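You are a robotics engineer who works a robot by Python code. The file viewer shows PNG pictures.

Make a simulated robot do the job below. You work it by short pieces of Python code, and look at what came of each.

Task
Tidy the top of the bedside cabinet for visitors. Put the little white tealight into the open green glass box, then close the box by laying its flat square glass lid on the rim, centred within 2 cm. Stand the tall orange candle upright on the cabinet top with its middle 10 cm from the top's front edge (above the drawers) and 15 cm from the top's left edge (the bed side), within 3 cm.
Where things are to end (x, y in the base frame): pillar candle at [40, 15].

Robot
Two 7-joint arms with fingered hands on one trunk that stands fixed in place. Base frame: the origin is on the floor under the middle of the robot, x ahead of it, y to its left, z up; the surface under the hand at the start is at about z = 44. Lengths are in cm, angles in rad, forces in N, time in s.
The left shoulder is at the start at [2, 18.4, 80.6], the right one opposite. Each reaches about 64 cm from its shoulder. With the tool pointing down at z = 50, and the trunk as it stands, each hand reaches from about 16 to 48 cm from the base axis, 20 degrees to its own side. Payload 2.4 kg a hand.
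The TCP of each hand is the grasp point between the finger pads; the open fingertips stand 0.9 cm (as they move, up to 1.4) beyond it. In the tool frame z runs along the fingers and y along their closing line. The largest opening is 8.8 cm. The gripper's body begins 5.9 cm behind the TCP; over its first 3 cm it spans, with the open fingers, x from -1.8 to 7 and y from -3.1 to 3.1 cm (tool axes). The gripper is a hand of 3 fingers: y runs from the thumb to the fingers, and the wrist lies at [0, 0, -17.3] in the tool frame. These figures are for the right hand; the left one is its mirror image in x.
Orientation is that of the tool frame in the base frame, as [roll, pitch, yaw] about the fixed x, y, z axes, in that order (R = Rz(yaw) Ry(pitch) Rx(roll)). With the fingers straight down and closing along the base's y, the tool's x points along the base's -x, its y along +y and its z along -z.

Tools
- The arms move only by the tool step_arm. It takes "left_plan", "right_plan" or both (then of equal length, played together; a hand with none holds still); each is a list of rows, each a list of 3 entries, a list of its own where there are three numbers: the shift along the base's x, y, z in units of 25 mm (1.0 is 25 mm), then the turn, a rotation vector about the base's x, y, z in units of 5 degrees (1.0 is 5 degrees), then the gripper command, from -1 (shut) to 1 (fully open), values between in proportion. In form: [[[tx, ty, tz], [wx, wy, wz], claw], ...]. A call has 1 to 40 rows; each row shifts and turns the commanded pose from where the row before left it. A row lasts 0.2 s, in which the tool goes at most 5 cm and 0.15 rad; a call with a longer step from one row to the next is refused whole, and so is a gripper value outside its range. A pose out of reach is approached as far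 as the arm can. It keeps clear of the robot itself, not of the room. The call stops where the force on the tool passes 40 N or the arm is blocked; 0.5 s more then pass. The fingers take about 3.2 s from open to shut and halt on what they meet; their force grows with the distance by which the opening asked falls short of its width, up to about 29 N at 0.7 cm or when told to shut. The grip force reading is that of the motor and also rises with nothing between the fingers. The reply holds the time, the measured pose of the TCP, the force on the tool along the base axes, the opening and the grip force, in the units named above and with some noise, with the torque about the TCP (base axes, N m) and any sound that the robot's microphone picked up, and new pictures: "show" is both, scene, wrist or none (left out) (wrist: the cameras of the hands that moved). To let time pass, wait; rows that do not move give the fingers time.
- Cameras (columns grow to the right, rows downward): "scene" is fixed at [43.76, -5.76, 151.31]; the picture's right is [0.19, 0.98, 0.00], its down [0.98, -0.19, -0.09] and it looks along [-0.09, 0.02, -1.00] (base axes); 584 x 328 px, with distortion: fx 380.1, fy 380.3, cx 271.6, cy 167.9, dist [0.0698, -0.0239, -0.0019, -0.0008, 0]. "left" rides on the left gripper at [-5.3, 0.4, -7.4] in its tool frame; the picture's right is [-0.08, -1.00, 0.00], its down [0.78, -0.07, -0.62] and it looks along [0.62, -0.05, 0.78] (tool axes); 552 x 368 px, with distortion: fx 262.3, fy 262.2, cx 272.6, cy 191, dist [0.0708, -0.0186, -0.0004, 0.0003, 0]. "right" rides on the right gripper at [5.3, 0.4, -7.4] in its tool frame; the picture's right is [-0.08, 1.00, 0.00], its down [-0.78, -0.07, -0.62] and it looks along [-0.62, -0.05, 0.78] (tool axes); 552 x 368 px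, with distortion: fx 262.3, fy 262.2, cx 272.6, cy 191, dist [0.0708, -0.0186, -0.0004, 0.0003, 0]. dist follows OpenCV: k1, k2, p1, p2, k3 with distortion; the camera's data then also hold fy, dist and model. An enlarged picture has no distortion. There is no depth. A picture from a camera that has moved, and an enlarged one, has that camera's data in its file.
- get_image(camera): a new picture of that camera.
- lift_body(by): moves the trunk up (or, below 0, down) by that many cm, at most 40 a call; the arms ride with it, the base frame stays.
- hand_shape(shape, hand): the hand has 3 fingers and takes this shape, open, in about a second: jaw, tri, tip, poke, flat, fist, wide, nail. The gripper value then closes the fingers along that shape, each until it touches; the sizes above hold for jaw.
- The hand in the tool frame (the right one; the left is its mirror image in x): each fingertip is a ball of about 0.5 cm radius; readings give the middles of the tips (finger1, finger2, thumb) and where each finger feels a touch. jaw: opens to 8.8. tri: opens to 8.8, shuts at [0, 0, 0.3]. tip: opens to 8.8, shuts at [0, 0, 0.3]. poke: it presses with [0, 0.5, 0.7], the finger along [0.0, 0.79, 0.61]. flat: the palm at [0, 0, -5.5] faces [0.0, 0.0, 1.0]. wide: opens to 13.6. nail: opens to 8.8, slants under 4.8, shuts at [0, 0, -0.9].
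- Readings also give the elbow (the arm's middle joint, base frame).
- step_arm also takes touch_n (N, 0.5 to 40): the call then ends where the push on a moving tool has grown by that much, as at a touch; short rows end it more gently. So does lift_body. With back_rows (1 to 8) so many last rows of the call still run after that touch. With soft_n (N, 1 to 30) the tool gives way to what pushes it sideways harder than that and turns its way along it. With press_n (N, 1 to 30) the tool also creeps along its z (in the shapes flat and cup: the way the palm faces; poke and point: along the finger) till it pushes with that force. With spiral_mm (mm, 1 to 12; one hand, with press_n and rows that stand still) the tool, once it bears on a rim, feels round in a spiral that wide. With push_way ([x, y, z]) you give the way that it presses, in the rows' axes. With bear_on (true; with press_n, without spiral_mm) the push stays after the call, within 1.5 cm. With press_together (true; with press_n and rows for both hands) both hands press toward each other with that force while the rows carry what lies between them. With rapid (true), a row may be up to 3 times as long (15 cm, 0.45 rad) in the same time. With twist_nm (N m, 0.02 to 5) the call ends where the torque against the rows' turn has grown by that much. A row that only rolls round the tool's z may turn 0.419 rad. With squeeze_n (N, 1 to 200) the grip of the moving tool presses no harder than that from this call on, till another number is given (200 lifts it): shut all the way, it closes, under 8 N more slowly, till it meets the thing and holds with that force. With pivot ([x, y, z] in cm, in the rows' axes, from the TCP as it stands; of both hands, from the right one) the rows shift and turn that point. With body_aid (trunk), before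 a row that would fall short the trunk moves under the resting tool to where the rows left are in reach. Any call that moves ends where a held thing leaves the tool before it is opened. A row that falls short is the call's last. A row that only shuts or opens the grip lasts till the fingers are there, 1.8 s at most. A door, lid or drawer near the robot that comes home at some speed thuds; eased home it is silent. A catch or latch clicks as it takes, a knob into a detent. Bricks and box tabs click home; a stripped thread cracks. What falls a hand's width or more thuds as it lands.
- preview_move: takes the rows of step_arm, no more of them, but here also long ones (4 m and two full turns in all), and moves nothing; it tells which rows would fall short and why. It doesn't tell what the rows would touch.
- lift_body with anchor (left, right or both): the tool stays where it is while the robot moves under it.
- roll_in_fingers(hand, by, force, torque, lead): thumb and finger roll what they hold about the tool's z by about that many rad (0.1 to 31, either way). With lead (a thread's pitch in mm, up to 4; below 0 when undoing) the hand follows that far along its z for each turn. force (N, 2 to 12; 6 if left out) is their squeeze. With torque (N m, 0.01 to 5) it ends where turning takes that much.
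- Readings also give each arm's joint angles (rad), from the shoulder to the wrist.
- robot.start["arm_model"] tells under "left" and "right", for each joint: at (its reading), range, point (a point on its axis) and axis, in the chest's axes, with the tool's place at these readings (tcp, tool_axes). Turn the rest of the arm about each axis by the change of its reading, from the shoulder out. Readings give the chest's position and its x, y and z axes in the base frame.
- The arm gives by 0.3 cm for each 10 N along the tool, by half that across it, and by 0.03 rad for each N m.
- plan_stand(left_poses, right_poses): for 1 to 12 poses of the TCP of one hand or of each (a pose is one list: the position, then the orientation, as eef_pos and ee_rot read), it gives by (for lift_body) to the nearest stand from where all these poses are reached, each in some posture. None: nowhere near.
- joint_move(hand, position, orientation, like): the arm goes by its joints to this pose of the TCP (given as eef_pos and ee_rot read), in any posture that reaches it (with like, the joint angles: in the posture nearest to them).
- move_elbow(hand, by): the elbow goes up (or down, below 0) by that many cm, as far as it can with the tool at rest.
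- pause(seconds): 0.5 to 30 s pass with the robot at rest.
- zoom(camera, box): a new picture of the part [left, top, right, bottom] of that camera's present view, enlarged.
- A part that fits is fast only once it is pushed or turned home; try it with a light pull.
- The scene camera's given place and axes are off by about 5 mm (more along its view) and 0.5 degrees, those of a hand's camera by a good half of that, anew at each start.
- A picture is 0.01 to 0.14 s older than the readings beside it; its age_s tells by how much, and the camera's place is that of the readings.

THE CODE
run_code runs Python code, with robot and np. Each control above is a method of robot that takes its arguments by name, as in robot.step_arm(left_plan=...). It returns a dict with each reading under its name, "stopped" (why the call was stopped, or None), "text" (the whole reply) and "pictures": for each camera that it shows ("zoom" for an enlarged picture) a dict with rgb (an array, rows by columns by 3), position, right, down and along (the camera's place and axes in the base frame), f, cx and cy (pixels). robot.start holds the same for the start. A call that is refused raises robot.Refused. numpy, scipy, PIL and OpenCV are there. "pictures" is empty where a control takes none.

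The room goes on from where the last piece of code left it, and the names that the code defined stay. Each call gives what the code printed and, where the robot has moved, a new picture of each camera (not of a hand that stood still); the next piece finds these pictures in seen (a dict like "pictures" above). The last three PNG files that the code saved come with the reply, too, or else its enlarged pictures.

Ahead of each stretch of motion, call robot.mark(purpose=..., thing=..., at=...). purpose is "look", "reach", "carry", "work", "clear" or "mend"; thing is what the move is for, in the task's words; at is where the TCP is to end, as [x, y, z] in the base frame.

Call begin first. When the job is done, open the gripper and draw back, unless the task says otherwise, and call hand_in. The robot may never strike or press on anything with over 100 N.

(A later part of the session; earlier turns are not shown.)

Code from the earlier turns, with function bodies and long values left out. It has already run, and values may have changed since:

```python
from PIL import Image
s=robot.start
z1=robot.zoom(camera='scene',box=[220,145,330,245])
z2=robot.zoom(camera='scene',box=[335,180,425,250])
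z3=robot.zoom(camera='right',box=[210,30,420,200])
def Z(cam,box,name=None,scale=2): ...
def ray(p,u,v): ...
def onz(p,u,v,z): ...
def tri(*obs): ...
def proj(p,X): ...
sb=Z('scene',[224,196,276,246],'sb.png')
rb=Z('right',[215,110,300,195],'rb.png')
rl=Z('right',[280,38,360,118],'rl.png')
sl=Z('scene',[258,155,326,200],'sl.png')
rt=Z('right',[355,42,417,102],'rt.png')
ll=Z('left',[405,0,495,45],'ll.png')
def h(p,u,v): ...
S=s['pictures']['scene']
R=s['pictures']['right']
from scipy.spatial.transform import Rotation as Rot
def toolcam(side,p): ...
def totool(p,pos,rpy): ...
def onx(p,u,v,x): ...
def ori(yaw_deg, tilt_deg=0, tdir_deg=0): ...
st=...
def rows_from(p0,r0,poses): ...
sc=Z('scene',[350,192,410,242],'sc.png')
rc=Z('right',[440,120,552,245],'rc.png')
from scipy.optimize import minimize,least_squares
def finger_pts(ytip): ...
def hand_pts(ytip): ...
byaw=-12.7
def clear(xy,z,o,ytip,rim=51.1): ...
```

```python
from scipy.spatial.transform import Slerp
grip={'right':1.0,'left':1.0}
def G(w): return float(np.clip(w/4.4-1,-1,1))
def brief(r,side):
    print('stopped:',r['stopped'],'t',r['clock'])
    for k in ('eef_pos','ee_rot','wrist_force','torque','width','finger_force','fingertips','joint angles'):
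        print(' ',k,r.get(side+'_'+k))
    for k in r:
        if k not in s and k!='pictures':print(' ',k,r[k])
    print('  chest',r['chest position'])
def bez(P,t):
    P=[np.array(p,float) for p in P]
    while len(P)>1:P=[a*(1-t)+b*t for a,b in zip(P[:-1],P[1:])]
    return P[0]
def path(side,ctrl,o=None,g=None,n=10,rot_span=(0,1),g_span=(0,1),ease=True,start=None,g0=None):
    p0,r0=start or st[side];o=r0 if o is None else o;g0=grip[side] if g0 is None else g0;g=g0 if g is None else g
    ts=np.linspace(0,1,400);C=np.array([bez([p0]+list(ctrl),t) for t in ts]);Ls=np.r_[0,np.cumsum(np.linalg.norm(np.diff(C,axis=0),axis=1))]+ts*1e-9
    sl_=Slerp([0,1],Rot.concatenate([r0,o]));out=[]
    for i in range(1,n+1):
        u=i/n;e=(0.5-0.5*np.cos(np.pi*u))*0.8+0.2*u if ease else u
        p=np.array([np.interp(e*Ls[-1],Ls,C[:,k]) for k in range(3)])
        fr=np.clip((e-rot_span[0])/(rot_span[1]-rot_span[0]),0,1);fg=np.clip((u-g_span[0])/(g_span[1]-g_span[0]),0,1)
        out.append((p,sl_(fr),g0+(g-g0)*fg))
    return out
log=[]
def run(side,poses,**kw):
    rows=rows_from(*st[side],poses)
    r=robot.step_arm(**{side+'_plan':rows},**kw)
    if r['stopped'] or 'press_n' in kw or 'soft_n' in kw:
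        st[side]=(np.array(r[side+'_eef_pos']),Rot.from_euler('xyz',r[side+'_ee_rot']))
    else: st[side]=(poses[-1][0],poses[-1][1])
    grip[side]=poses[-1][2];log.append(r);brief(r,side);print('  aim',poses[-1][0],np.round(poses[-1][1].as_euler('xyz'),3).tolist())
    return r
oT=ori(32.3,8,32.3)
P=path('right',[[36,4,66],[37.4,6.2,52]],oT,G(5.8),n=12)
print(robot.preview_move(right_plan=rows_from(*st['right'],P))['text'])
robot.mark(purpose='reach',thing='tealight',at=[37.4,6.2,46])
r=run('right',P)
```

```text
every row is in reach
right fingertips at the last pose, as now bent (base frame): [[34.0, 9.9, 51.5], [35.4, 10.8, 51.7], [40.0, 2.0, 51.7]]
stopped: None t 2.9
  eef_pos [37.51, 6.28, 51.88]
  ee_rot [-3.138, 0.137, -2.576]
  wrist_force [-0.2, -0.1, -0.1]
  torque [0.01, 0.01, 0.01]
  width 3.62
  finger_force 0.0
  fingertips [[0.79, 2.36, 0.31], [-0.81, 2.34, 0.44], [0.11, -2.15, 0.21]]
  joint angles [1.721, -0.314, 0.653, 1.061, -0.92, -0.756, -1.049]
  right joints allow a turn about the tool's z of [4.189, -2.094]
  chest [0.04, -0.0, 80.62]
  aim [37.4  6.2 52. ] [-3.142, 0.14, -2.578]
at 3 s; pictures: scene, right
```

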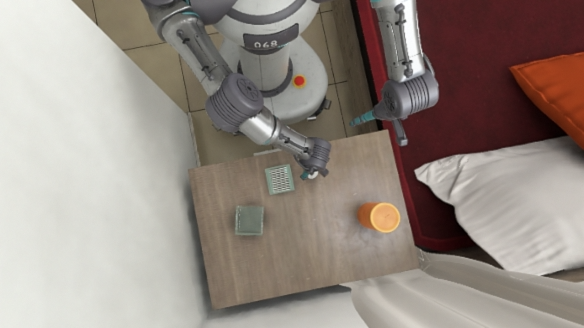

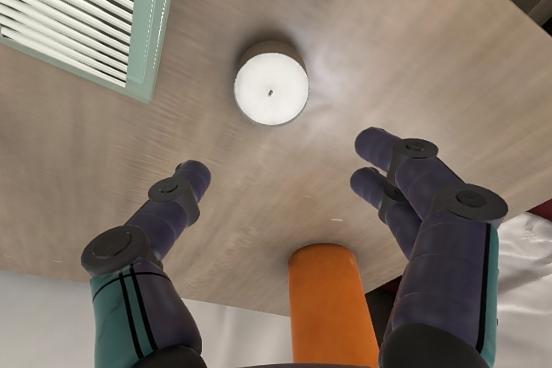

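```python
print(r['text'])
print([round(x[2],3) for x in P])
q=robot.get_image(camera='right');print(q['text'],q.keys())
R2=q['pictures']['right']
Image.fromarray(R2['rgb']).resize((1104,736),Image.LANCZOS).save('R.png')
rt2=Z('right',[220,30,325,135],'rt2.png')
rl2=Z('right',[60,0,200,115],'rl2.png')
R2t=totool(R2,r['right_eef_pos'],r['right_ee_rot'])
for t in r['right_fingertips']:print(t,proj(R2t,t))
```

```text
clock: 2.9
left_eef_pos: [31.56, 17.6, 76.77]
left_ee_rot: [-3.14, 0.0, -3.141]
left_wrist_force: [0.1, -0.1, -0.5]
left_torque: [0.0, 0.01, 0.02]
left_width: 8.81
left_finger_force: 0.1
left_shape: jaw
left_fingertips: [[-0.74, 4.91, 0.28], [0.8, 4.91, 0.24], [-0.04, -5.02, 0.34]]
left_joint angles: [2.857, -0.166, -0.108, 1.81, 0.216, -1.072, 1.408]
left_elbow: [11.22, 14.87, 102.93]
right_eef_pos: [37.51, 6.28, 51.88]
right_ee_rot: [-3.138, 0.137, -2.576]
right_wrist_force: [-0.2, -0.1, -0.1]
right_torque: [0.01, 0.01, 0.01]
right_width: 3.62
right_finger_force: 0.0
right_shape: jaw
right_fingertips: [[0.79, 2.36, 0.31], [-0.81, 2.34, 0.44], [0.11, -2.15, 0.21]]
right_joint angles: [1.721, -0.314, 0.653, 1.061, -0.92, -0.756, -1.049]
right_elbow: [24.02, -9.51, 81.61]
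right joints allow a turn about the tool's z of: [4.189, -2.094]
trunk travel left (down, up): [-1.9, 81.1]
chest position: [0.04, -0.0, 80.62]
chest axes: [[1.0, 0.0, -0.0002], [0.0, 1.0, -0.0001], [0.0002, 0.0001, 1.0]]
[np.float64(0.943), np.float64(0.886), np.float64(0.83), np.float64(0.773), np.float64(0.716), np.float64(0.659), np.float64(0.602), np.float64(0.545), np.float64(0.489), np.float64(0.432), np.float64(0.375), np.float64(0.318)]
taken dict_keys(['stopped', 'text', 'taken', 'pictures'])
[0.79, 2.36, 0.31] [343.61 152.  ]
[-0.81, 2.34, 0.44] [338.68 187.48]
[0.11, -2.15, 0.21] [214.45 179.41]
at 3 s; pictures: R.png, rt2.png, rl2.png
```

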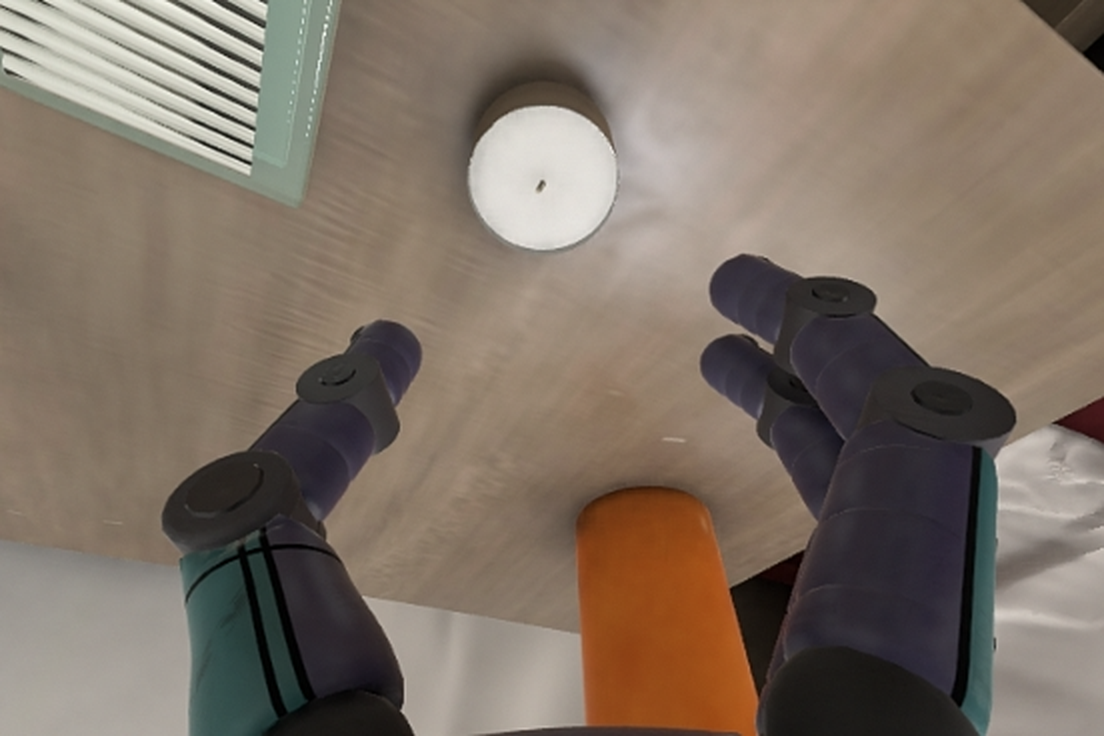

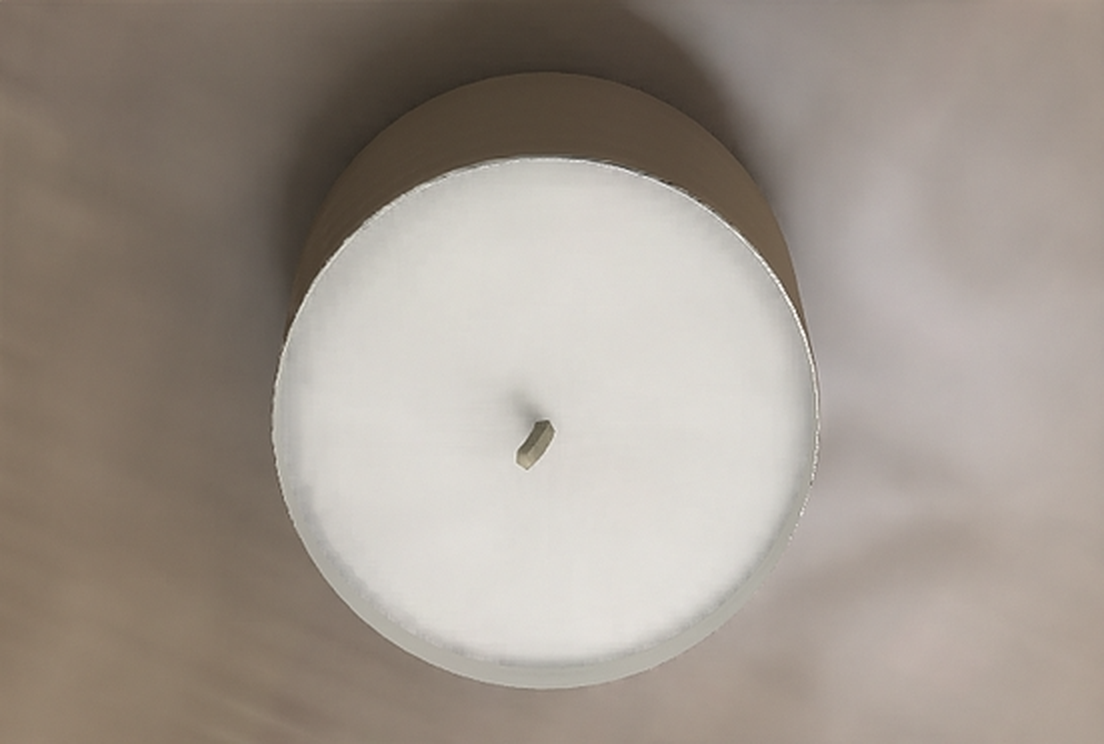

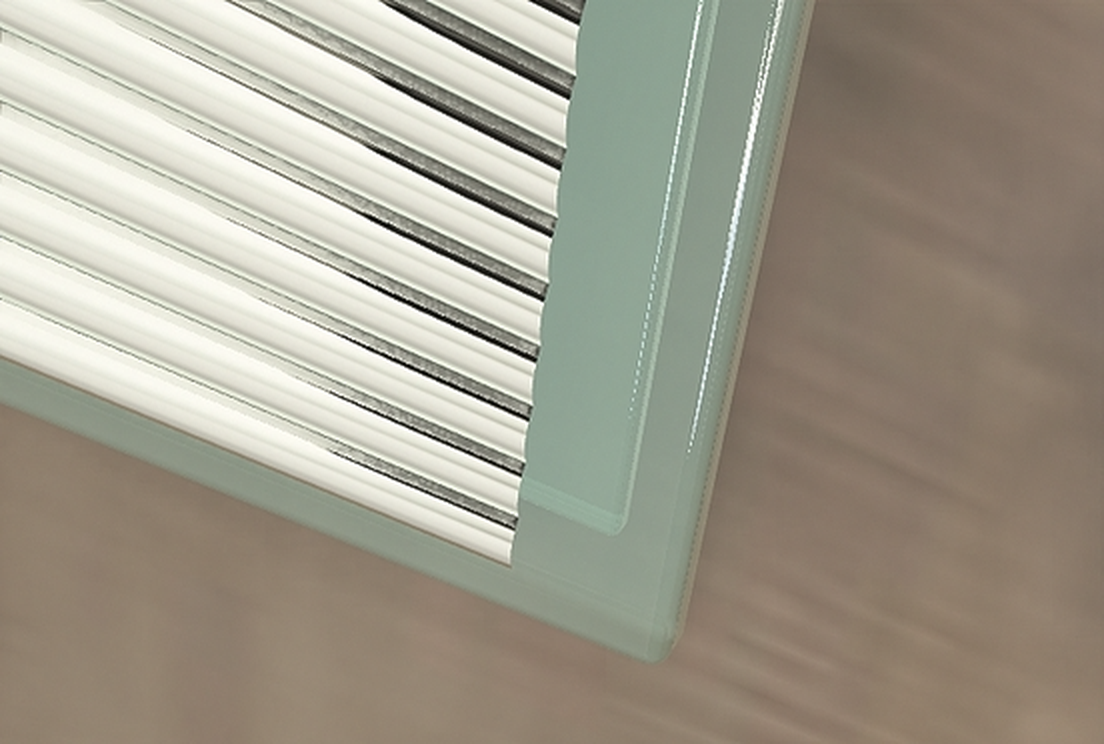

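```python
r=robot.pause(seconds=0.5);brief(r,'right')
q=robot.get_image(camera='right')['pictures']['right']
print(q['position'],R2['position'],rt2['position'],rl2['position'])
for t in r['right_fingertips']:print(t,proj(R2t,t))
print('wick base',tri(h(rt,551,379),h(rt2,543,424)),'tip',tri(h(rt,554,400),h(rt2,526,459)))
print('stripe corner',tri(h(rl,690,601),h(rl2,511,565)))
print('plug corner',tri(h(rl,714,569),h(rl2,620,533)))
print('lid corner',tri(h(rl,755,619),h(rl2,662,660)))
```

```text
stopped: None t 3.6
  eef_pos [37.51, 6.28, 51.91]
  ee_rot [-3.138, 0.137, -2.576]
  wrist_force [0.1, -0.1, 0.6]
  torque [-0.01, 0.0, 0.02]
  width 5.69
  finger_force 0.0
  fingertips [[0.73, 3.43, 0.38], [-0.71, 3.39, 0.42], [0.05, -3.47, 0.35]]
  joint angles [1.723, -0.314, 0.653, 1.063, -0.92, -0.754, -1.047]
  left_mean force [0.17, 0.26, 0.14]
  right_mean force [-0.06, 0.32, 0.27]
  chest [0.04, -0.0, 80.62]
[31.88  3.21 58.45] [31.88  3.21 58.44] [31.88  3.21 58.44] [31.88  3.21 58.44]
[0.73, 3.43, 0.38] [375.96 149.93]
[-0.71, 3.39, 0.42] [368.08 183.78]
[0.05, -3.47, 0.35] [179.4  180.86]
wick base (array([37.19,  6.02, 46.26]), [0.14, 0.14]) tip (array([37.33,  5.97, 46.55]), [0.15, 0.15])
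stripe corner (array([40.89, -0.31, 45.45]), [0.15, 0.15])
plug corner (array([40.73,  0.21, 44.65]), [0.14, 0.14])
lid corner (array([41.41,  0.8 , 45.11]), [0.15, 0.15])
at 4 s; pictures: scene, right
```

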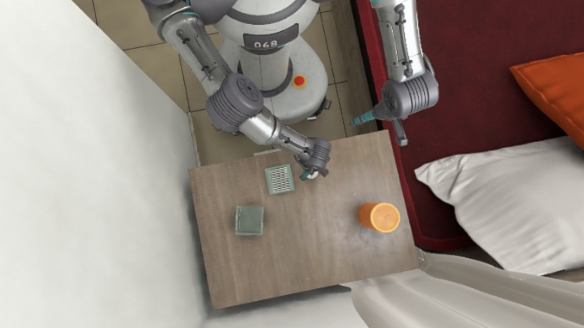

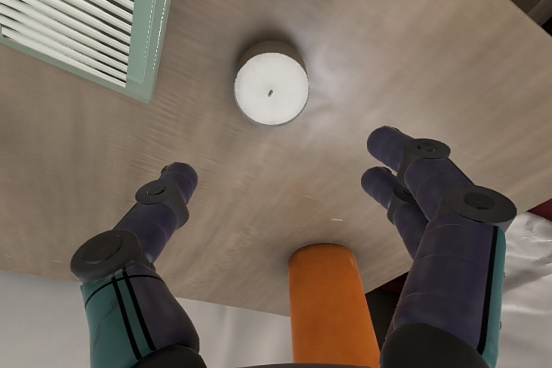

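```python
R3=seen['right'];r3=r
f3=Z('right',[345,110,525,230],'f3.png')
t3=Z('right',[55,150,250,290],'t3.png')
c3=Z('right',[260,205,400,300],'c3.png')
for im in (f3,t3):
    imt=totool(im,r['right_eef_pos'],r['right_ee_rot'])
    print([proj(imt,t)*2+0.5 for t in r['right_fingertips']],im['f'])
```

```text
[array([214.72, 249.85]), array([167.57, 459.5 ]), array([-1006.63,   441.78])] 822.2
[array([1722.2 ,    3.81]), array([1681.93,  182.9 ]), array([678.81, 167.77])] 702.4
at 4 s; pictures: f3.png, t3.png, c3.png
```

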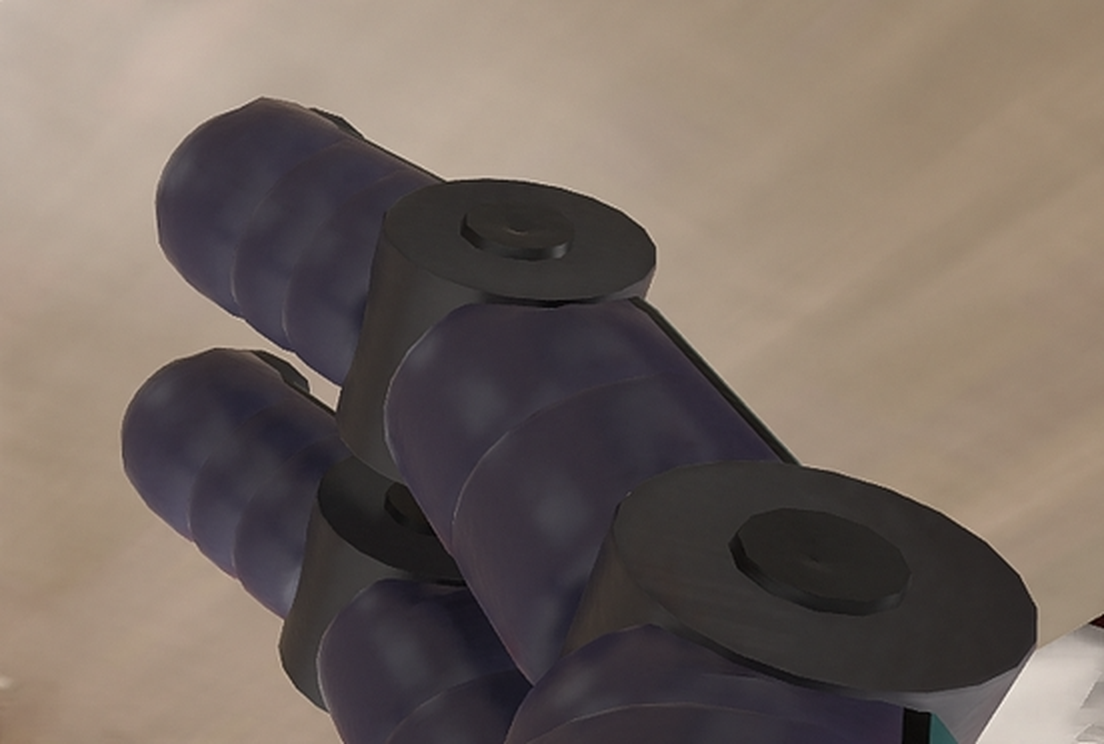

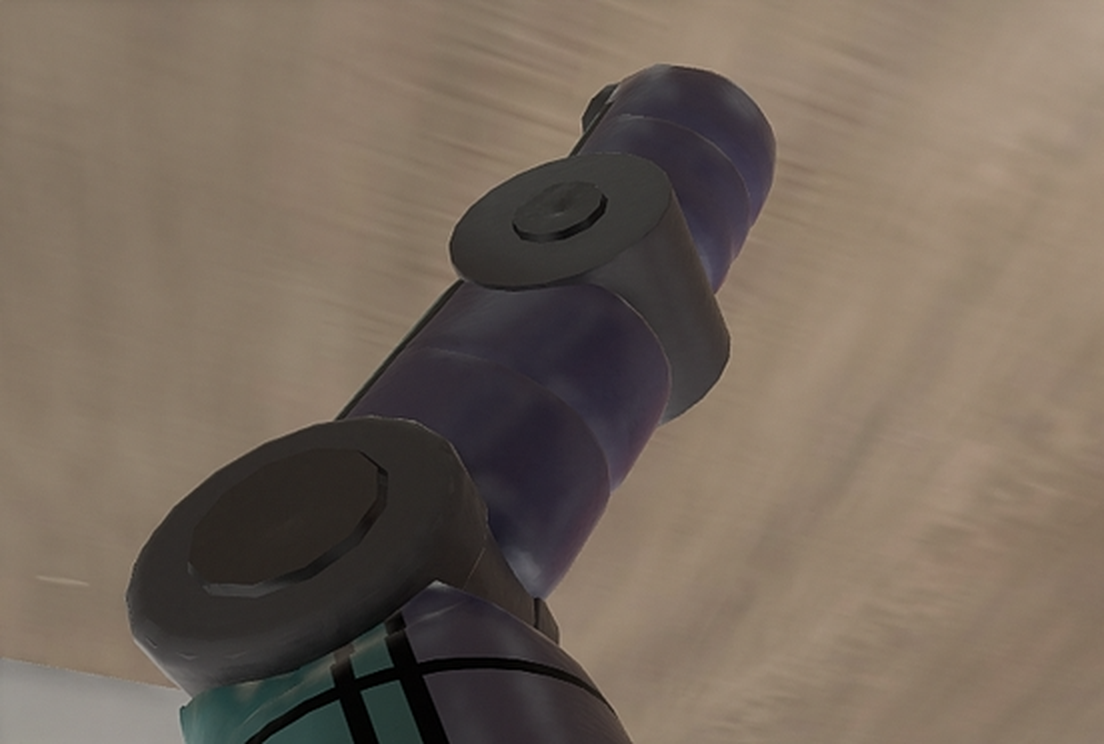

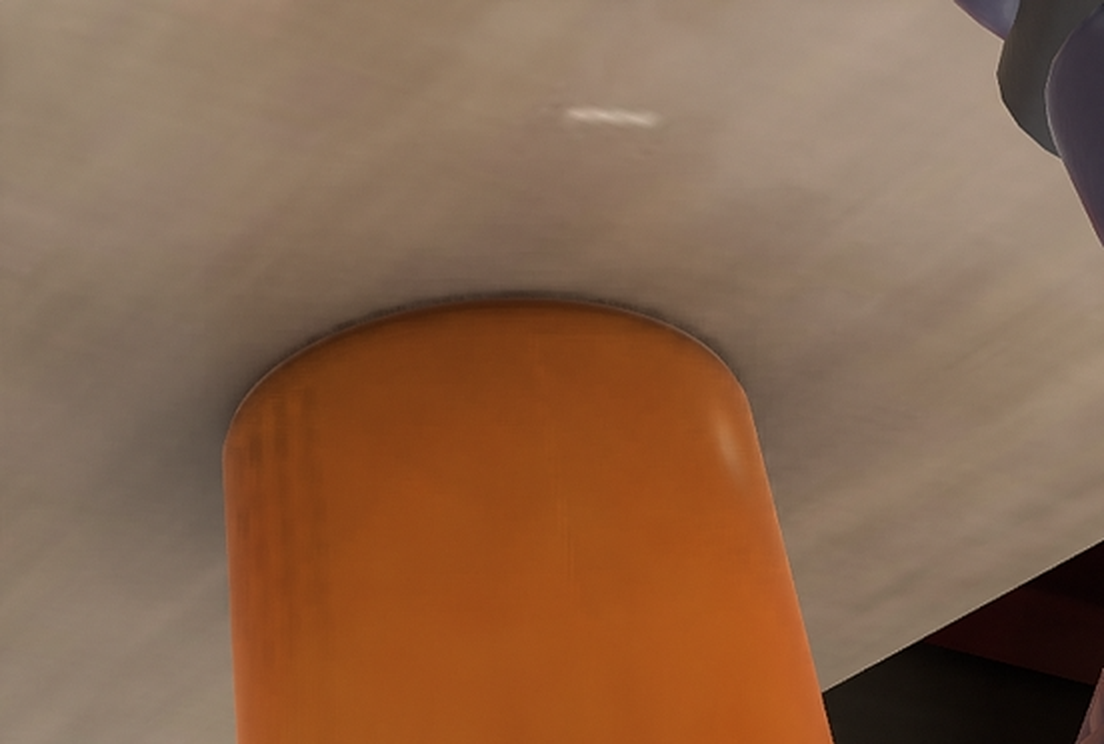

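```python
Z1,Z2,Z3=[z['pictures']['zoom'] for z in (z1,z2,z3)]
# observations: name -> list of (cam, view id, (pic,u,v), sigma px in native camera pixels)
OBS={
'lidA':[('s',0,h(sl,189,204)),('r',1,h(rl,291,147)),('l',2,h(ll,815,340))],
'lidB':[('s',0,h(sl,547,131)),('r',1,h(rl,796,101)),('l',2,h(ll,112,268))],
'lidC':[('s',0,h(sl,622,505)),('r',1,h(rl,757,619)),('r',3,h(rl2,662,660))],
'lidD':[('s',0,h(sl,263,577)),('r',1,h(rl,312,656))],
'strA':[('s',0,h(sl,250,212)),('r',1,h(rl,375,177)),('l',2,h(ll,745,283))],
'strB':[('s',0,h(sl,494,165)),('r',1,h(rl,714,145)),('l',2,h(ll,263,232))],
'strC':[('s',0,h(sl,560,497)),('r',1,h(rl,690,601)),('r',3,h(rl2,511,565))],
'strD':[('s',0,h(sl,316,545)),('r',1,h(rl,384,628))],
'plugB':[('s',0,h(sl,521,170)),('r',1,h(rl,739,143)),('l',2,h(ll,180,196))],
'plugC':[('s',0,h(sl,583,482)),('r',1,h(rl,714,569)),('r',3,h(rl2,620,533))],
'wickb':[('r',1,h(rt,551,379)),('r',3,h(rt2,543,424))],
'wickt':[('s',0,h(sl,857,245)),('r',1,h(rt,554,400)),('r',3,h(rt2,526,459))],
'scratch':[('s',0,h(sc,260,27)),('r',3,h(c3,612,117)),('r',1,h(rc,43,607))],
'scr2':[('s',0,(Z1,420,244)),('r',1,(Z3,374,269))],
'boxA':[('s',0,h(sb,402,129)),('r',1,h(rb,322,255))],
'boxB':[('s',0,h(sb,765,136)),('r',1,h(rb,762,312))],
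'boxC':[('s',0,h(sb,746,515)),('r',1,h(rb,697,668))],
'boxD':[('s',0,h(sb,387,503)),('r',1,h(rb,303,626))],
'cab1':[('s',0,(Z1,7,80)),('r',1,(R,125,29))],
'cab2':[('s',0,(S,213,309)),('r',1,(R,203,235))],
}
def tw(r,side,t): return np.array(r[side+'_eef_pos'])+Rot.from_euler('xyz',r[side+'_ee_rot']).apply(t)
FIX=[('r',h(f3,275,210),tw(r3,'right',[0.8,3.4,0.33])),('r',h(f3,220,442),tw(r3,'right',[-0.8,3.4,0.33])),('r',h(t3,688,150),tw(r3,'right',[0,-3.47,0.33]))]
def corr(p,c,v=None):
    M=np.c_[p['right'],p['down'],p['along']];q=dict(p)
    q['position']=p['position']+M@c[:3];M2=M@Rot.from_rotvec(c[3:6]).as_matrix()
    if v is not None:
        q['position']=q['position']+v[:3];M2=Rot.from_rotvec(v[3:]).as_matrix()@M2
    q['right'],q['down'],q['along']=M2.T;return q
def BA():
    global CAM,VIEW,PTS
    names=list(OBS);nv=1+max(o[1] for n in names for o in OBS[n])
    X0=np.array([tri(*[o[2] for o in OBS[n]])[0] for n in names])
    ci={'s':0,'r':1,'l':2}
    def un(x):return x[:18].reshape(3,6),x[18:18+6*nv].reshape(nv,6),x[18+6*nv:].reshape(-1,3)
    def res(x):
        C,V,X=un(x);e=[]
        for n,Xi in zip(names,X):
            for c,v,(p,u,w) in OBS[n]:
                e+=list((proj(corr(p,C[ci[c]],V[v]),Xi)-[u,w])/p['f']/(0.0006 if c=='s' else 0.0018))
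        for c,(p,u,w),Xi in FIX:e+=list((proj(corr(p,C[ci[c]]),Xi)-[u,w])/p['f']/0.007)
        e+=list(C[0]/[.5,.5,1,.009,.009,.009])+list(C[1]/[.3,.3,.5,.005,.005,.005])+list(C[2]/[.3,.3,.5,.005,.005,.005])
        e+=list((V/[.07,.07,.07,.002,.002,.002]).ravel())
        return np.array(e)
    o=least_squares(res,np.r_[np.zeros(18+6*nv),X0.ravel()],loss='soft_l1',x_scale='jac')
    C,VIEW,X=un(o.x);CAM=dict(zip('srl',C));PTS=dict(zip(names,X))
    print('cost',o.cost,len(o.fun),abs(o.fun).max())
    for k in CAM:print(k,CAM[k][:3],np.degrees(CAM[k][3:]))
    for n in names:print(n,PTS[n])
BA()
def hc(p,u,v,c='r',view=None):return h(corr(p,CAM[c],None if view is None else VIEW[view]),u,v)
for z in (45.6,45.8,46,46.2):
    a,b,c,d=[onz(*hc(rt2,*uv,view=3),z) for uv in [(272,430),(821,430),(546,157),(546,689)]]
    print(z,(c+d)/2,np.linalg.norm(a-b),np.linalg.norm(c-d),c)
for z in (44,44.3,44.6):print(onz(*hc(rt2,546,72,view=3),z))
def tl(p,u,v,x,rr):
    q,u,v=hc(p,u,v);return onx(totool(q,rr['right_eef_pos'],rr['right_ee_rot']),u,v,x)
print(tl(f3,517,230,1.55,r3),tl(f3,818,560,1.65,r3),tl(t3,560,208,0.8,r3),tl(t3,283,517,0.9,r3))
print(tl(f3,657,250,1.45,r3),tl(f3,1037,610,1.55,r3),tl(t3,450,240,0.7,r3),tl(t3,127,590,0.8,r3))
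```

```text
cost 346.63224988072983 148 208.0544424879781
s [-0.04  0.11  0.02] [-0.12 -0.22  0.37]
r [-0.17  0.17  0.29] [ 0.06 -0.02 -0.14]
l [-0.12 -0.23 -0.03] [ 0.11 -0.06 -0.11]
lidA [34.37 -6.41 44.82]
lidB [34.35  0.69 44.76]
lidC [41.72  0.68 44.94]
lidD [41.72 -6.37 45.08]
strA [34.79 -5.27 45.17]
strB [34.79 -0.48 45.07]
strC [41.31 -0.47 45.1 ]
strD [41.32 -5.25 45.19]
plugB [34.95  0.05 44.25]
plugC [41.12  0.08 44.35]
wickb [37.54  5.95 45.94]
wickt [37.73  5.93 46.11]
scratch [46.19 16.98 44.09]
scr2 [50.87  4.4  44.29]
boxA [ 42.99 -15.59  50.98]
boxB [44.53 -8.56 51.05]
boxC [ 51.82 -10.31  50.82]
boxD [ 50.2  -17.25  50.98]
cab1 [ 30.19 -27.75  44.06]
cab2 [ 68.99 -27.45  44.45]
45.6 [37.85  6.13 45.6 ] 3.7927467429601824 3.8399651757843545 [36.14  5.25 45.6 ]
45.8 [37.76  6.09 45.8 ] 3.733356772934977 3.779835820427059 [36.08  5.22 45.8 ]
46 [37.67  6.04 46.  ] 3.6739668029097645 3.719706465069756 [36.02  5.18 46.  ]
46.2 [37.58  6.   46.2 ] 3.6145768328845462 3.659577109712461 [35.96  5.15 46.2 ]
[36.15  5.25 44.  ]
[36.07  5.21 44.3 ]
[35.99  5.17 44.6 ]
[ 1.55  3.72 -1.32] [ 1.65  3.63 -3.48] [ 0.8  -3.49 -1.32] [ 0.9  -3.86 -3.48]
[ 1.45  4.27 -1.38] [ 1.55  4.19 -3.64] [ 0.7  -4.1  -1.41] [ 0.8  -4.43 -3.73]
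at 4 s; pictures: none, as the robot has not moved
```

```python
OBS['scratch']=OBS['scratch'][:2]+[('r',1,(R,445.5,120.5))]
BA()
for z in (45.6,45.8,46):
    a,b,c,d=[onz(*hc(rt2,*uv,view=3),z) for uv in [(272,430),(821,430),(546,157),(546,689)]]
    print(z,(c+d)/2,np.linalg.norm(a-b),np.linalg.norm(c-d),c)
c,d=[onz(*hc(rt2,*uv),45.7) for uv in [(546,157),(546,689)]];tea=(c+d)/2;print(tea)
assert np.linalg.norm(tea[:2]-[37.7,6.1])<0.4
oT=ori(32.3,6,32.3)
off=np.array([0.1,0.08,-0.1])   # measured minus commanded
robot.mark(purpose='reach',thing='tealight',at=[float(tea[0]),float(tea[1]),45.5])
r=run('right',path('right',[np.array([tea[0],tea[1],45.55])-off],oT,n=7),touch_n=4)
```

```text
cost 5.277156652207428 148 1.4508510568573696
s [-0.1   0.1  -0.53] [-0.17 -0.2   0.34]
r [-0.16  0.16  0.3 ] [ 0.01 -0.07 -0.13]
l [-0.13 -0.29 -0.06] [ 0.13 -0.07 -0.12]
lidA [34.45 -6.46 44.69]
lidB [34.43  0.67 44.65]
lidC [41.83  0.66 44.77]
lidD [41.84 -6.43 44.89]
strA [34.87 -5.31 45.04]
strB [34.87 -0.5  44.96]
strC [41.42 -0.5  44.94]
strD [41.44 -5.29 45.01]
plugB [35.03  0.03 44.13]
plugC [41.23  0.05 44.17]
wickb [37.76  6.08 45.43]
wickt [37.84  5.99 45.89]
scratch [46.27 17.11 44.  ]
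scr2 [51.06  4.42 44.07]
boxA [ 43.12 -15.7   50.77]
boxB [44.67 -8.63 50.87]
boxC [ 52.01 -10.39  50.63]
boxD [ 50.38 -17.38  50.76]
cab1 [ 30.23 -27.99  43.68]
cab2 [ 69.33 -27.66  44.2 ]
45.6 [37.85  6.15 45.6 ] 3.7934265328718304 3.8426586440035226 [36.14  5.26 45.6 ]
45.8 [37.76  6.1  45.8 ] 3.7340070517542188 3.78246800085801 [36.08  5.23 45.8 ]
46 [37.67  6.06 46.  ] 3.6745875706366053 3.722277357712497 [36.02  5.2  46.  ]
[37.8   6.12 45.7 ]
stopped: None t 6.7
  eef_pos [37.67, 6.01, 45.53]
  ee_rot [3.138, 0.106, -2.576]
  wrist_force [-0.4, -0.4, -0.8]
  torque [-0.01, -0.01, 0.02]
  width 5.68
  finger_force 0.0
  fingertips [[0.73, 3.43, 0.38], [-0.71, 3.39, 0.42], [0.05, -3.47, 0.35]]
  joint angles [1.414, -0.363, 0.644, 0.707, -0.972, -0.826, -1.187]
  right joints allow a turn about the tool's z of [4.189, -1.745]
  chest [-0.02, -0.03, 80.39]
  aim [37.7   6.04 45.65] [-3.142, 0.105, -2.578]
at 7 s; pictures: scene, right
```

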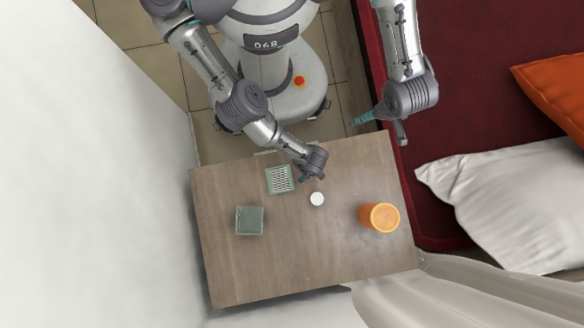

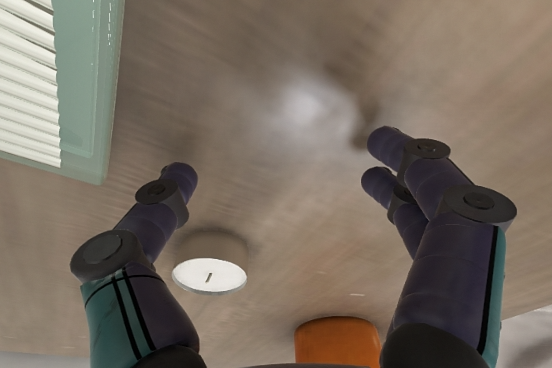

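```python
print(r['text'])
r4=r;R4=seen['right']
rt4=Z('right',[160,215,260,305],'rt4.png')
rl4=Z('right',[0,90,140,200],'rl4.png')
s4=Z('scene',[225,155,345,245],'s4.png')
for n in ('boxA','boxB','boxC','boxD','lidA','lidC','lidD'):print(n,proj(corr(s4,CAM['s'],VIEW[0]),PTS[n])*2+.5)
```

```text
clock: 6.7
left_eef_pos: [31.56, 17.61, 76.78]
left_ee_rot: [-3.14, 0.0, -3.141]
left_wrist_force: [-0.1, -0.6, 0.0]
left_torque: [-0.01, -0.03, -0.02]
left_width: 8.81
left_finger_force: 0.0
left_shape: jaw
left_fingertips: [[-0.74, 4.91, 0.28], [0.8, 4.91, 0.24], [-0.04, -5.02, 0.34]]
left_joint angles: [2.859, -0.166, -0.108, 1.806, 0.215, -1.077, 1.408]
left_elbow: [11.33, 14.75, 102.62]
right_eef_pos: [37.67, 6.01, 45.53]
right_ee_rot: [3.138, 0.106, -2.576]
right_wrist_force: [-0.4, -0.4, -0.8]
right_torque: [-0.01, -0.01, 0.02]
right_width: 5.68
right_finger_force: 0.0
right_shape: jaw
right_fingertips: [[0.73, 3.43, 0.38], [-0.71, 3.39, 0.42], [0.05, -3.47, 0.35]]
right_joint angles: [1.414, -0.363, 0.644, 0.707, -0.972, -0.826, -1.187]
right_elbow: [23.13, -8.5, 75.02]
right joints allow a turn about the tool's z of: [4.189, -1.745]
trunk travel left (down, up): [-1.9, 81.1]
chest position: [-0.02, -0.03, 80.39]
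chest axes: [[1.0, 0.0, -0.0003], [0.0, 1.0, -0.0001], [0.0003, 0.0001, 1.0]]
boxA [229.04 370.3 ]
boxB [428.31 374.45]
boxC [419.72 584.45]
boxD [220.71 577.84]
lidA [436.68 102.04]
lidC [654.55 253.3 ]
lidD [474.32 289.08]
at 7 s; pictures: rt4.png, rl4.png, s4.png
```

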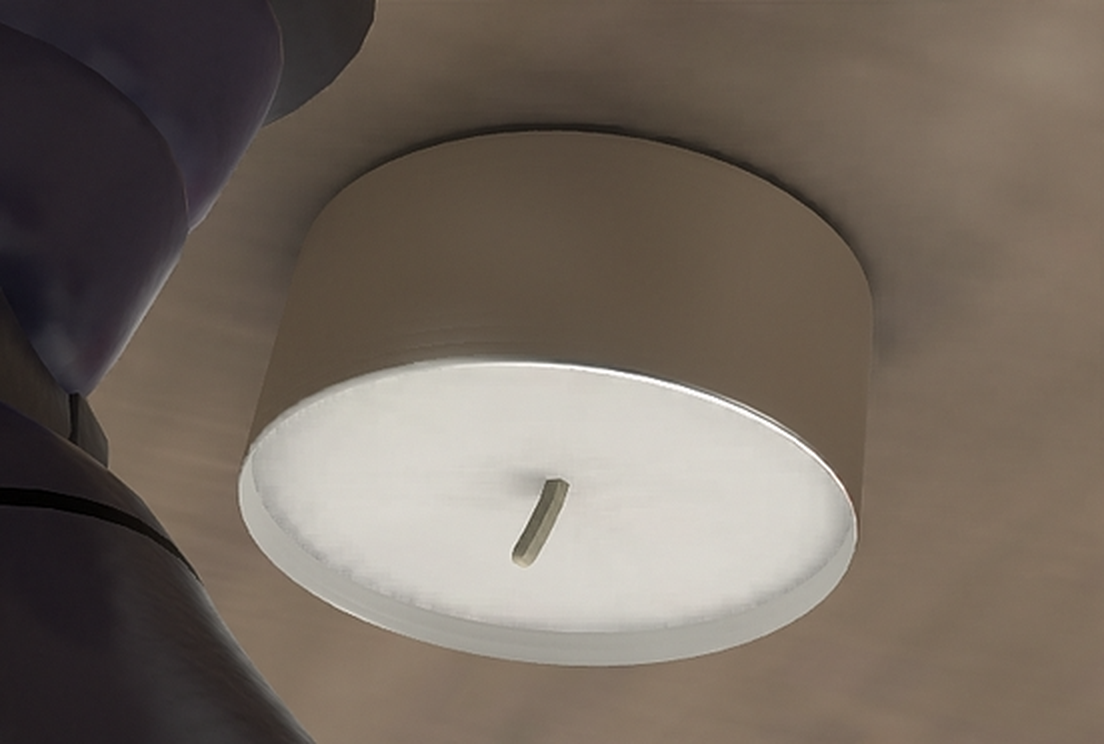

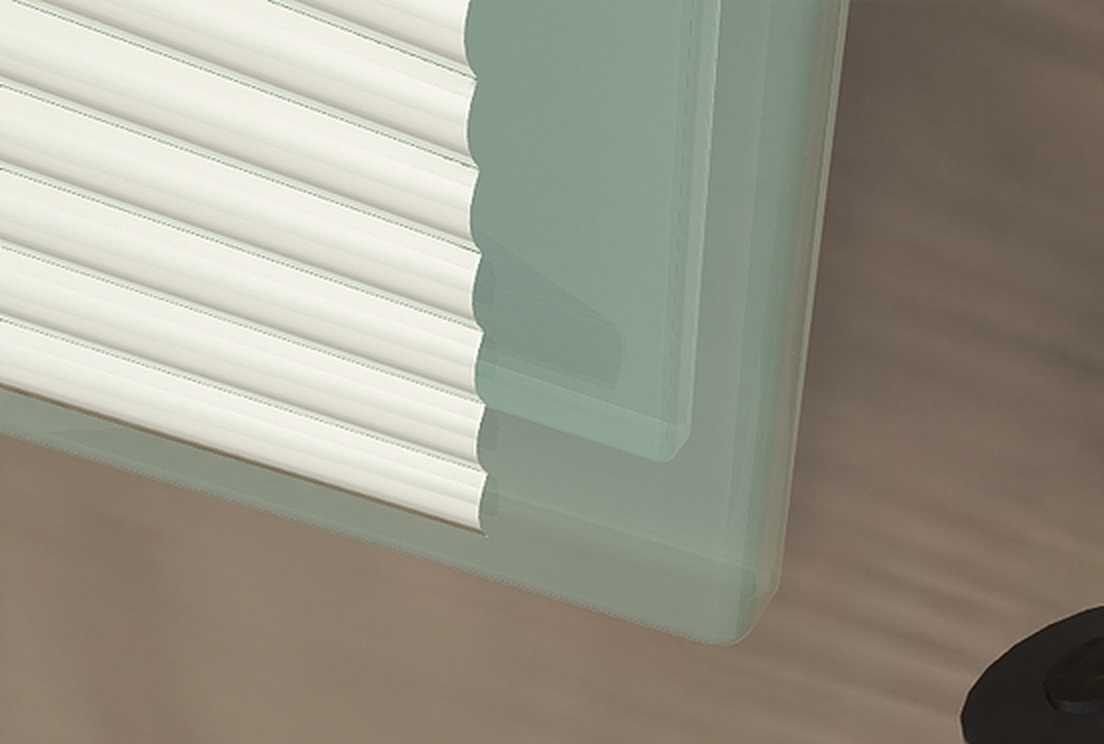

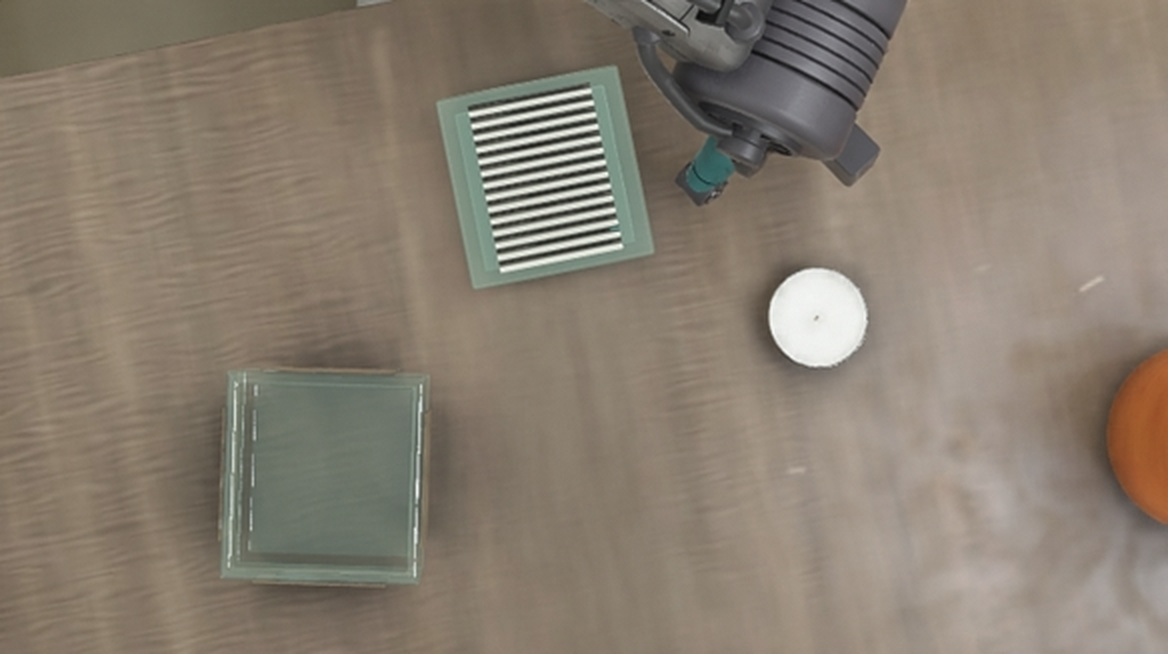

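```python
OBS['strC'].append(('r',4,h(rl4,486,535)))
OBS['wickb2']=[('s',0,h(s4,817.5,317)),('r',4,h(rt4,556,483))]
OBS['scratch'].append(('r',4,(R4,357,294.5)))
BA()
print(onz(*hc(s4,818,317.5,'s',0),45.6))
for z in (45.5,45.6,45.7,45.8):
    c,d=[onz(*hc(rt4,*uv),z) for uv in [(560,361),(535,663)]];print(z,(c+d)/2,np.linalg.norm(c-d),c)
for z in (43.9,44,44.1,44.2):print(onz(*hc(rt4,588,132),z))
for tilt in (16,18,20,22,24):
    o=ori(32.3,tilt,32.3)
    print(tilt,robot.preview_move(right_plan=rows_from(*st['right'],path('right',[[40,4.5,49],[45.3,6.4,50],[45.3,6.4,45.3]],o,n=10)))['text'])
```

```text
cost 5.691787846101769 162 1.4250375605830512
s [-0.11  0.1  -0.65] [-0.17 -0.2   0.33]
r [-0.16  0.17  0.3 ] [ 0.04 -0.08 -0.14]
l [-0.14 -0.3  -0.05] [ 0.13 -0.07 -0.13]
lidA [34.44 -6.47 44.63]
lidB [34.42  0.67 44.59]
lidC [41.84  0.66 44.71]
lidD [41.85 -6.44 44.83]
strA [34.86 -5.32 44.98]
strB [34.86 -0.51 44.9 ]
strC [41.42 -0.5  44.89]
strD [41.44 -5.3  44.94]
plugB [35.02  0.03 44.07]
plugC [41.23  0.05 44.12]
wickb [37.75  6.09 45.37]
wickt [37.83  6.   45.82]
scratch [46.29 17.16 43.9 ]
scr2 [51.08  4.43 43.99]
boxA [ 43.13 -15.73  50.72]
boxB [44.67 -8.64 50.81]
boxC [ 52.03 -10.4   50.56]
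boxD [ 50.4  -17.41  50.71]
cab1 [ 30.21 -28.03  43.62]
cab2 [ 69.38 -27.71  44.11]
wickb2 [45.45  6.27 45.33]
[45.47  6.25 45.6 ]
45.5 [45.62  6.3  45.5 ] 3.9498255182003765 [43.72  5.76 45.5 ]
45.6 [45.43  6.25 45.6 ] 3.8915732824535465 [43.55  5.72 45.6 ]
45.7 [45.23  6.21 45.7 ] 3.8333210467067227 [43.39  5.69 45.7 ]
45.8 [45.04  6.16 45.8 ] 3.775068810959893 [43.23  5.65 45.8 ]
[43.72  5.68 43.9 ]
[43.59  5.65 44.  ]
[43.46  5.62 44.1 ]
[43.33  5.59 44.2 ]
16 right hand would fall short: row 6, 7, 8 (row 6: joint 2 at its end (1 is at the shoulder); short by 0.8 cm and 0.017 rad; no clear posture reaches the last pose from here; with body_aid the robot looks for a place from which the rows are in reach)
right fingertips at the last pose, as now bent (base frame): [[42.8, 8.9, 44.7], [44.1, 9.7, 45.1], [47.1, 3.5, 45.0]]
18 right hand would fall short: row 6, 7, 8 (row 6: joint 2 at its end (1 is at the shoulder); short by 0.3 cm and 0.0 rad; no clear posture reaches the last pose from here; with body_aid the robot looks for a place from which the rows are in reach)
right fingertips at the last pose, as now bent (base frame): [[42.8, 8.9, 44.7], [44.1, 9.7, 45.1], [47.1, 3.5, 45.0]]
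20 right hand would fall short: row 7, 8 (row 7: joint 2 at its end (1 is at the shoulder); short by 1.3 cm and 0.017 rad; no clear posture reaches the last pose from here; with body_aid the robot looks for a place from which the rows are in reach)
right fingertips at the last pose, as now bent (base frame): [[42.8, 8.9, 44.6], [44.1, 9.7, 45.2], [47.1, 3.5, 45.0]]
22 right hand would fall short: row 7, 8 (row 7: joint 2 at its end (1 is at the shoulder); short by 0.7 cm and 0.017 rad; no clear posture reaches the last pose from here; with body_aid the robot looks for a place from which the rows are in reach)
right fingertips at the last pose, as now bent (base frame): [[42.8, 9.0, 44.6], [44.1, 9.7, 45.2], [47.1, 3.5, 45.0]]
24 right hand would fall short: row 8 (row 8: joint 2 at its end (1 is at the shoulder); short by 1.2 cm and 0.035 rad; no clear posture reaches the last pose from here; with body_aid the robot looks for a place from which the rows are in reach)
right fingertips at the last pose, as now bent (base frame): [[42.9, 9.0, 44.6], [44.1, 9.7, 45.2], [47.1, 3.5, 45.0]]
at 7 s; pictures: scene
```

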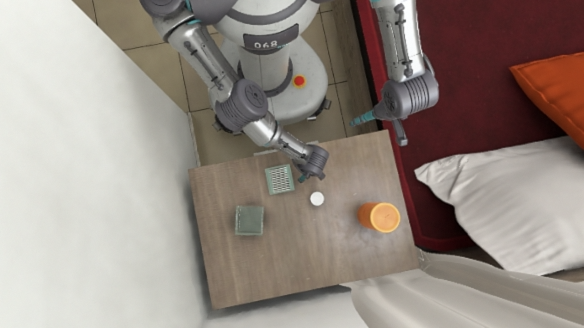

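```python
tea=np.array([45.45,6.25,45.6])
for yaw in (32,40,48,56,64):
  for tilt in (18,21,24,27,30):
    o=ori(yaw,tilt,yaw)
    t=robot.preview_move(right_plan=rows_from(*st['right'],path('right',[[39,5,49],[44.5,5.5,50],[45.35,6.15,45.3]],o,n=10,rot_span=(0,0.7))))['text'].split('\n')[0]
    print(yaw,tilt,t[:150])
```

```text
32 18 right hand would fall short: row 7, 8, 9, 10 (row 7: joint 2 at its end (1 is at the shoulder); short by 0.3 cm and 0.0 rad; no clear posture reaches 
32 21 right hand would fall short: row 8, 9, 10 (row 8: joint 2 at its end (1 is at the shoulder); short by 0.5 cm and 0.0 rad; no clear posture reaches the
32 24 right hand would fall short: row 9 (row 9: joint 2 at its end (1 is at the shoulder); short by 0.4 cm and 0.0 rad; no clear posture reaches the last p
32 27 every row is in reach
32 30 every row is in reach
40 18 right hand would fall short: row 7, 8, 9, 10 (row 7: joint 2 at its end (1 is at the shoulder); short by 0.4 cm and 0.0 rad; no clear posture reaches 
40 21 right hand would fall short: row 8, 9, 10 (row 8: joint 2 at its end (1 is at the shoulder); short by 0.6 cm and 0.0 rad; no clear posture reaches the
40 24 right hand would fall short: row 9 (row 9: the arm is stretched; short by 0.6 cm and 0.0 rad; no clear posture reaches the last pose from here; with b
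40 27 every row is in reach
40 30 every row is in reach
48 18 right hand would fall short: row 7, 8, 9, 10 (row 7: joint 2 at its end (1 is at the shoulder); short by 0.6 cm and 0.017 rad; no clear posture reache
48 21 right hand would fall short: row 8, 9, 10 (row 8: joint 2 at its end (1 is at the shoulder); short by 0.9 cm and 0.0 rad; no clear posture reaches the
48 24 right hand would fall short: row 9 (row 9: joint 2 at its end (1 is at the shoulder); short by 1.0 cm and 0.0 rad; no clear posture reaches the last p
48 27 right hand would fall short: row 10 (row 10: the arm is stretched; short by 0.5 cm and 0.0 rad; no clear posture reaches the last pose from here; with
48 30 every row is in reach
56 18 right hand would fall short: row 7, 8, 9 (row 7: the arm is stretched; short by 1.0 cm and 0.017 rad; no clear posture reaches the last pose from here
56 21 right hand would fall short: row 8, 9, 10 (row 8: the arm is stretched; short by 1.3 cm and 0.0 rad; no clear posture reaches the last pose from here;
56 24 right hand would fall short: row 8, 9, 10 (row 8: the arm is stretched; short by 0.7 cm and 0.0 rad; no clear posture reaches the last pose from here;
56 27 right hand would fall short: row 9, 10 (row 9: the arm is stretched; short by 0.9 cm and 0.0 rad; no clear posture reaches the last pose from here; wi
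56 30 right hand would fall short: row 10 (row 10: the arm is stretched; short by 0.3 cm and 0.0 rad; no clear posture reaches the last pose from here; with
64 18 right hand would fall short: row 7, 8, 9 (row 7: the arm is stretched; short by 1.4 cm and 0.035 rad; no clear posture reaches the last pose from here
64 21 right hand would fall short: row 7, 8, 9 (row 7: the arm is stretched; short by 0.8 cm and 0.017 rad; no clear posture reaches the last pose from here
64 24 right hand would fall short: row 8, 9, 10 (row 8: the arm is stretched; short by 1.2 cm and 0.0 rad; no clear posture reaches the last pose from here;
64 27 right hand would fall short: row 8, 9, 10 (row 8: the arm is stretched; short by 0.7 cm and 0.0 rad; no clear posture reaches the last pose from here;
64 30 right hand would fall short: row 8, 9, 10 (row 8: the arm is stretched; short by 0.4 cm and 0.0 rad; no clear posture reaches the last pose from here;
at 7 s; pictures: scene
```

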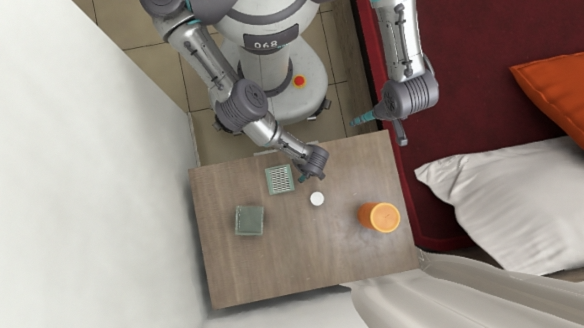

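```python
def finger_pts(ytip):
    k=(ytip-2.35)/(3.43-2.35)
    P=np.array([[ytip,0.33],[2.9+0.7*k,-1.28],[3.45+0.3*k,-3.4],[2.2,-6.4]]);rad=[0.55,0.6,0.68,0.8];out=[]
    for i in range(3):
        for t in np.linspace(0,1,12):out.append(list(P[i]*(1-t)+P[i+1]*t)+[rad[i]*(1-t)+rad[i+1]*t])
    return np.array(out)
for tilt in (6,14,20,28):
  for z in (50.5,50,49.5,49,48.5,48):
    o=ori(32.3,tilt,32.3)
    q=minimize(lambda xy:-clear(xy,z,o,2.6,50.8),[0.1,0.1],method='Nelder-Mead',options=dict(initial_simplex=[[0,0],[.5,0],[0,.5]]))
    print(tilt,z,q.x,round(-q.fun,2),round(clear(q.x,z,o,2.35,50.8),2))
```

```text
6 50.5 [ 0.23 -0.29] 0.28 0.42
6 50 [ 0.28 -0.27] 0.17 0.29
6 49.5 [ 0.38 -0.26] 0.06 0.17
6 49 [ 0.43 -0.24] -0.03 0.05
6 48.5 [ 0.42 -0.19] -0.13 -0.05
6 48 [ 0.47 -0.17] -0.22 -0.16
14 50.5 [ 0.35 -0.26] 0.28 0.4
14 50 [ 0.45 -0.2 ] 0.16 0.27
14 49.5 [ 0.56 -0.15] 0.05 0.15
14 49 [ 0.61 -0.07] -0.05 0.04
14 48.5 [ 0.75 -0.02] -0.14 -0.07
14 48 [0.8  0.06] -0.24 -0.18
20 50.5 [ 0.39 -0.23] 0.26 0.38
20 50 [ 0.58 -0.15] 0.14 0.24
20 49.5 [ 0.69 -0.06] 0.03 0.12
20 49 [0.82 0.02] -0.08 -0.01
20 48.5 [0.93 0.11] -0.19 -0.12
20 48 [1.08 0.19] -0.3 -0.25
28 50.5 [ 0.49 -0.21] 0.22 0.32
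28 50 [ 0.67 -0.1 ] 0.07 0.17
28 49.5 [0.82 0.01] -0.07 0.01
28 49 [0.98 0.12] -0.21 -0.14
28 48.5 [1.14 0.22] -0.34 -0.29
28 48 [1.27 0.33] -0.48 -0.43
at 7 s; pictures: none, as the robot has not moved
```

```python
oT=ori(34,28,34)
tcp=np.array([tea[0],tea[1],45.05])-oT.apply([0,0.03,0.33])
print(tcp)
P=path('right',[[39.5,5.7,48.3],[44.3,5.6,48.6],tcp+[0,0,0.1]],oT,n=12,rot_span=(0,0.8))
print(robot.preview_move(right_plan=rows_from(*st['right'],P))['text'])
robot.mark(purpose='mend',thing='tealight',at=tcp.tolist())
r=run('right',P,touch_n=4)
```

```text
[45.34  6.14 45.34]
every row is in reach
right fingertips at the last pose, as now bent (base frame): [[42.9, 8.7, 44.7], [44.0, 9.5, 45.5], [47.3, 3.3, 45.2]]
stopped: None t 11.1
  eef_pos [45.12, 6.2, 45.47]
  ee_rot [3.141, 0.488, -2.551]
  wrist_force [-1.0, -1.1, 0.1]
  torque [0.03, 0.03, -0.01]
  width 5.68
  finger_force 0.0
  fingertips [[0.73, 3.43, 0.38], [-0.71, 3.39, 0.42], [0.05, -3.47, 0.35]]
  joint angles [1.258, -0.326, 0.674, 0.438, -1.047, -0.501, -1.37]
  right joints allow a turn about the tool's z of [4.538, -1.571]
  chest [-0.02, -0.04, 80.39]
  aim [45.34  6.14 45.44] [3.142, 0.489, -2.548]
at 11 s; pictures: scene, right
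```

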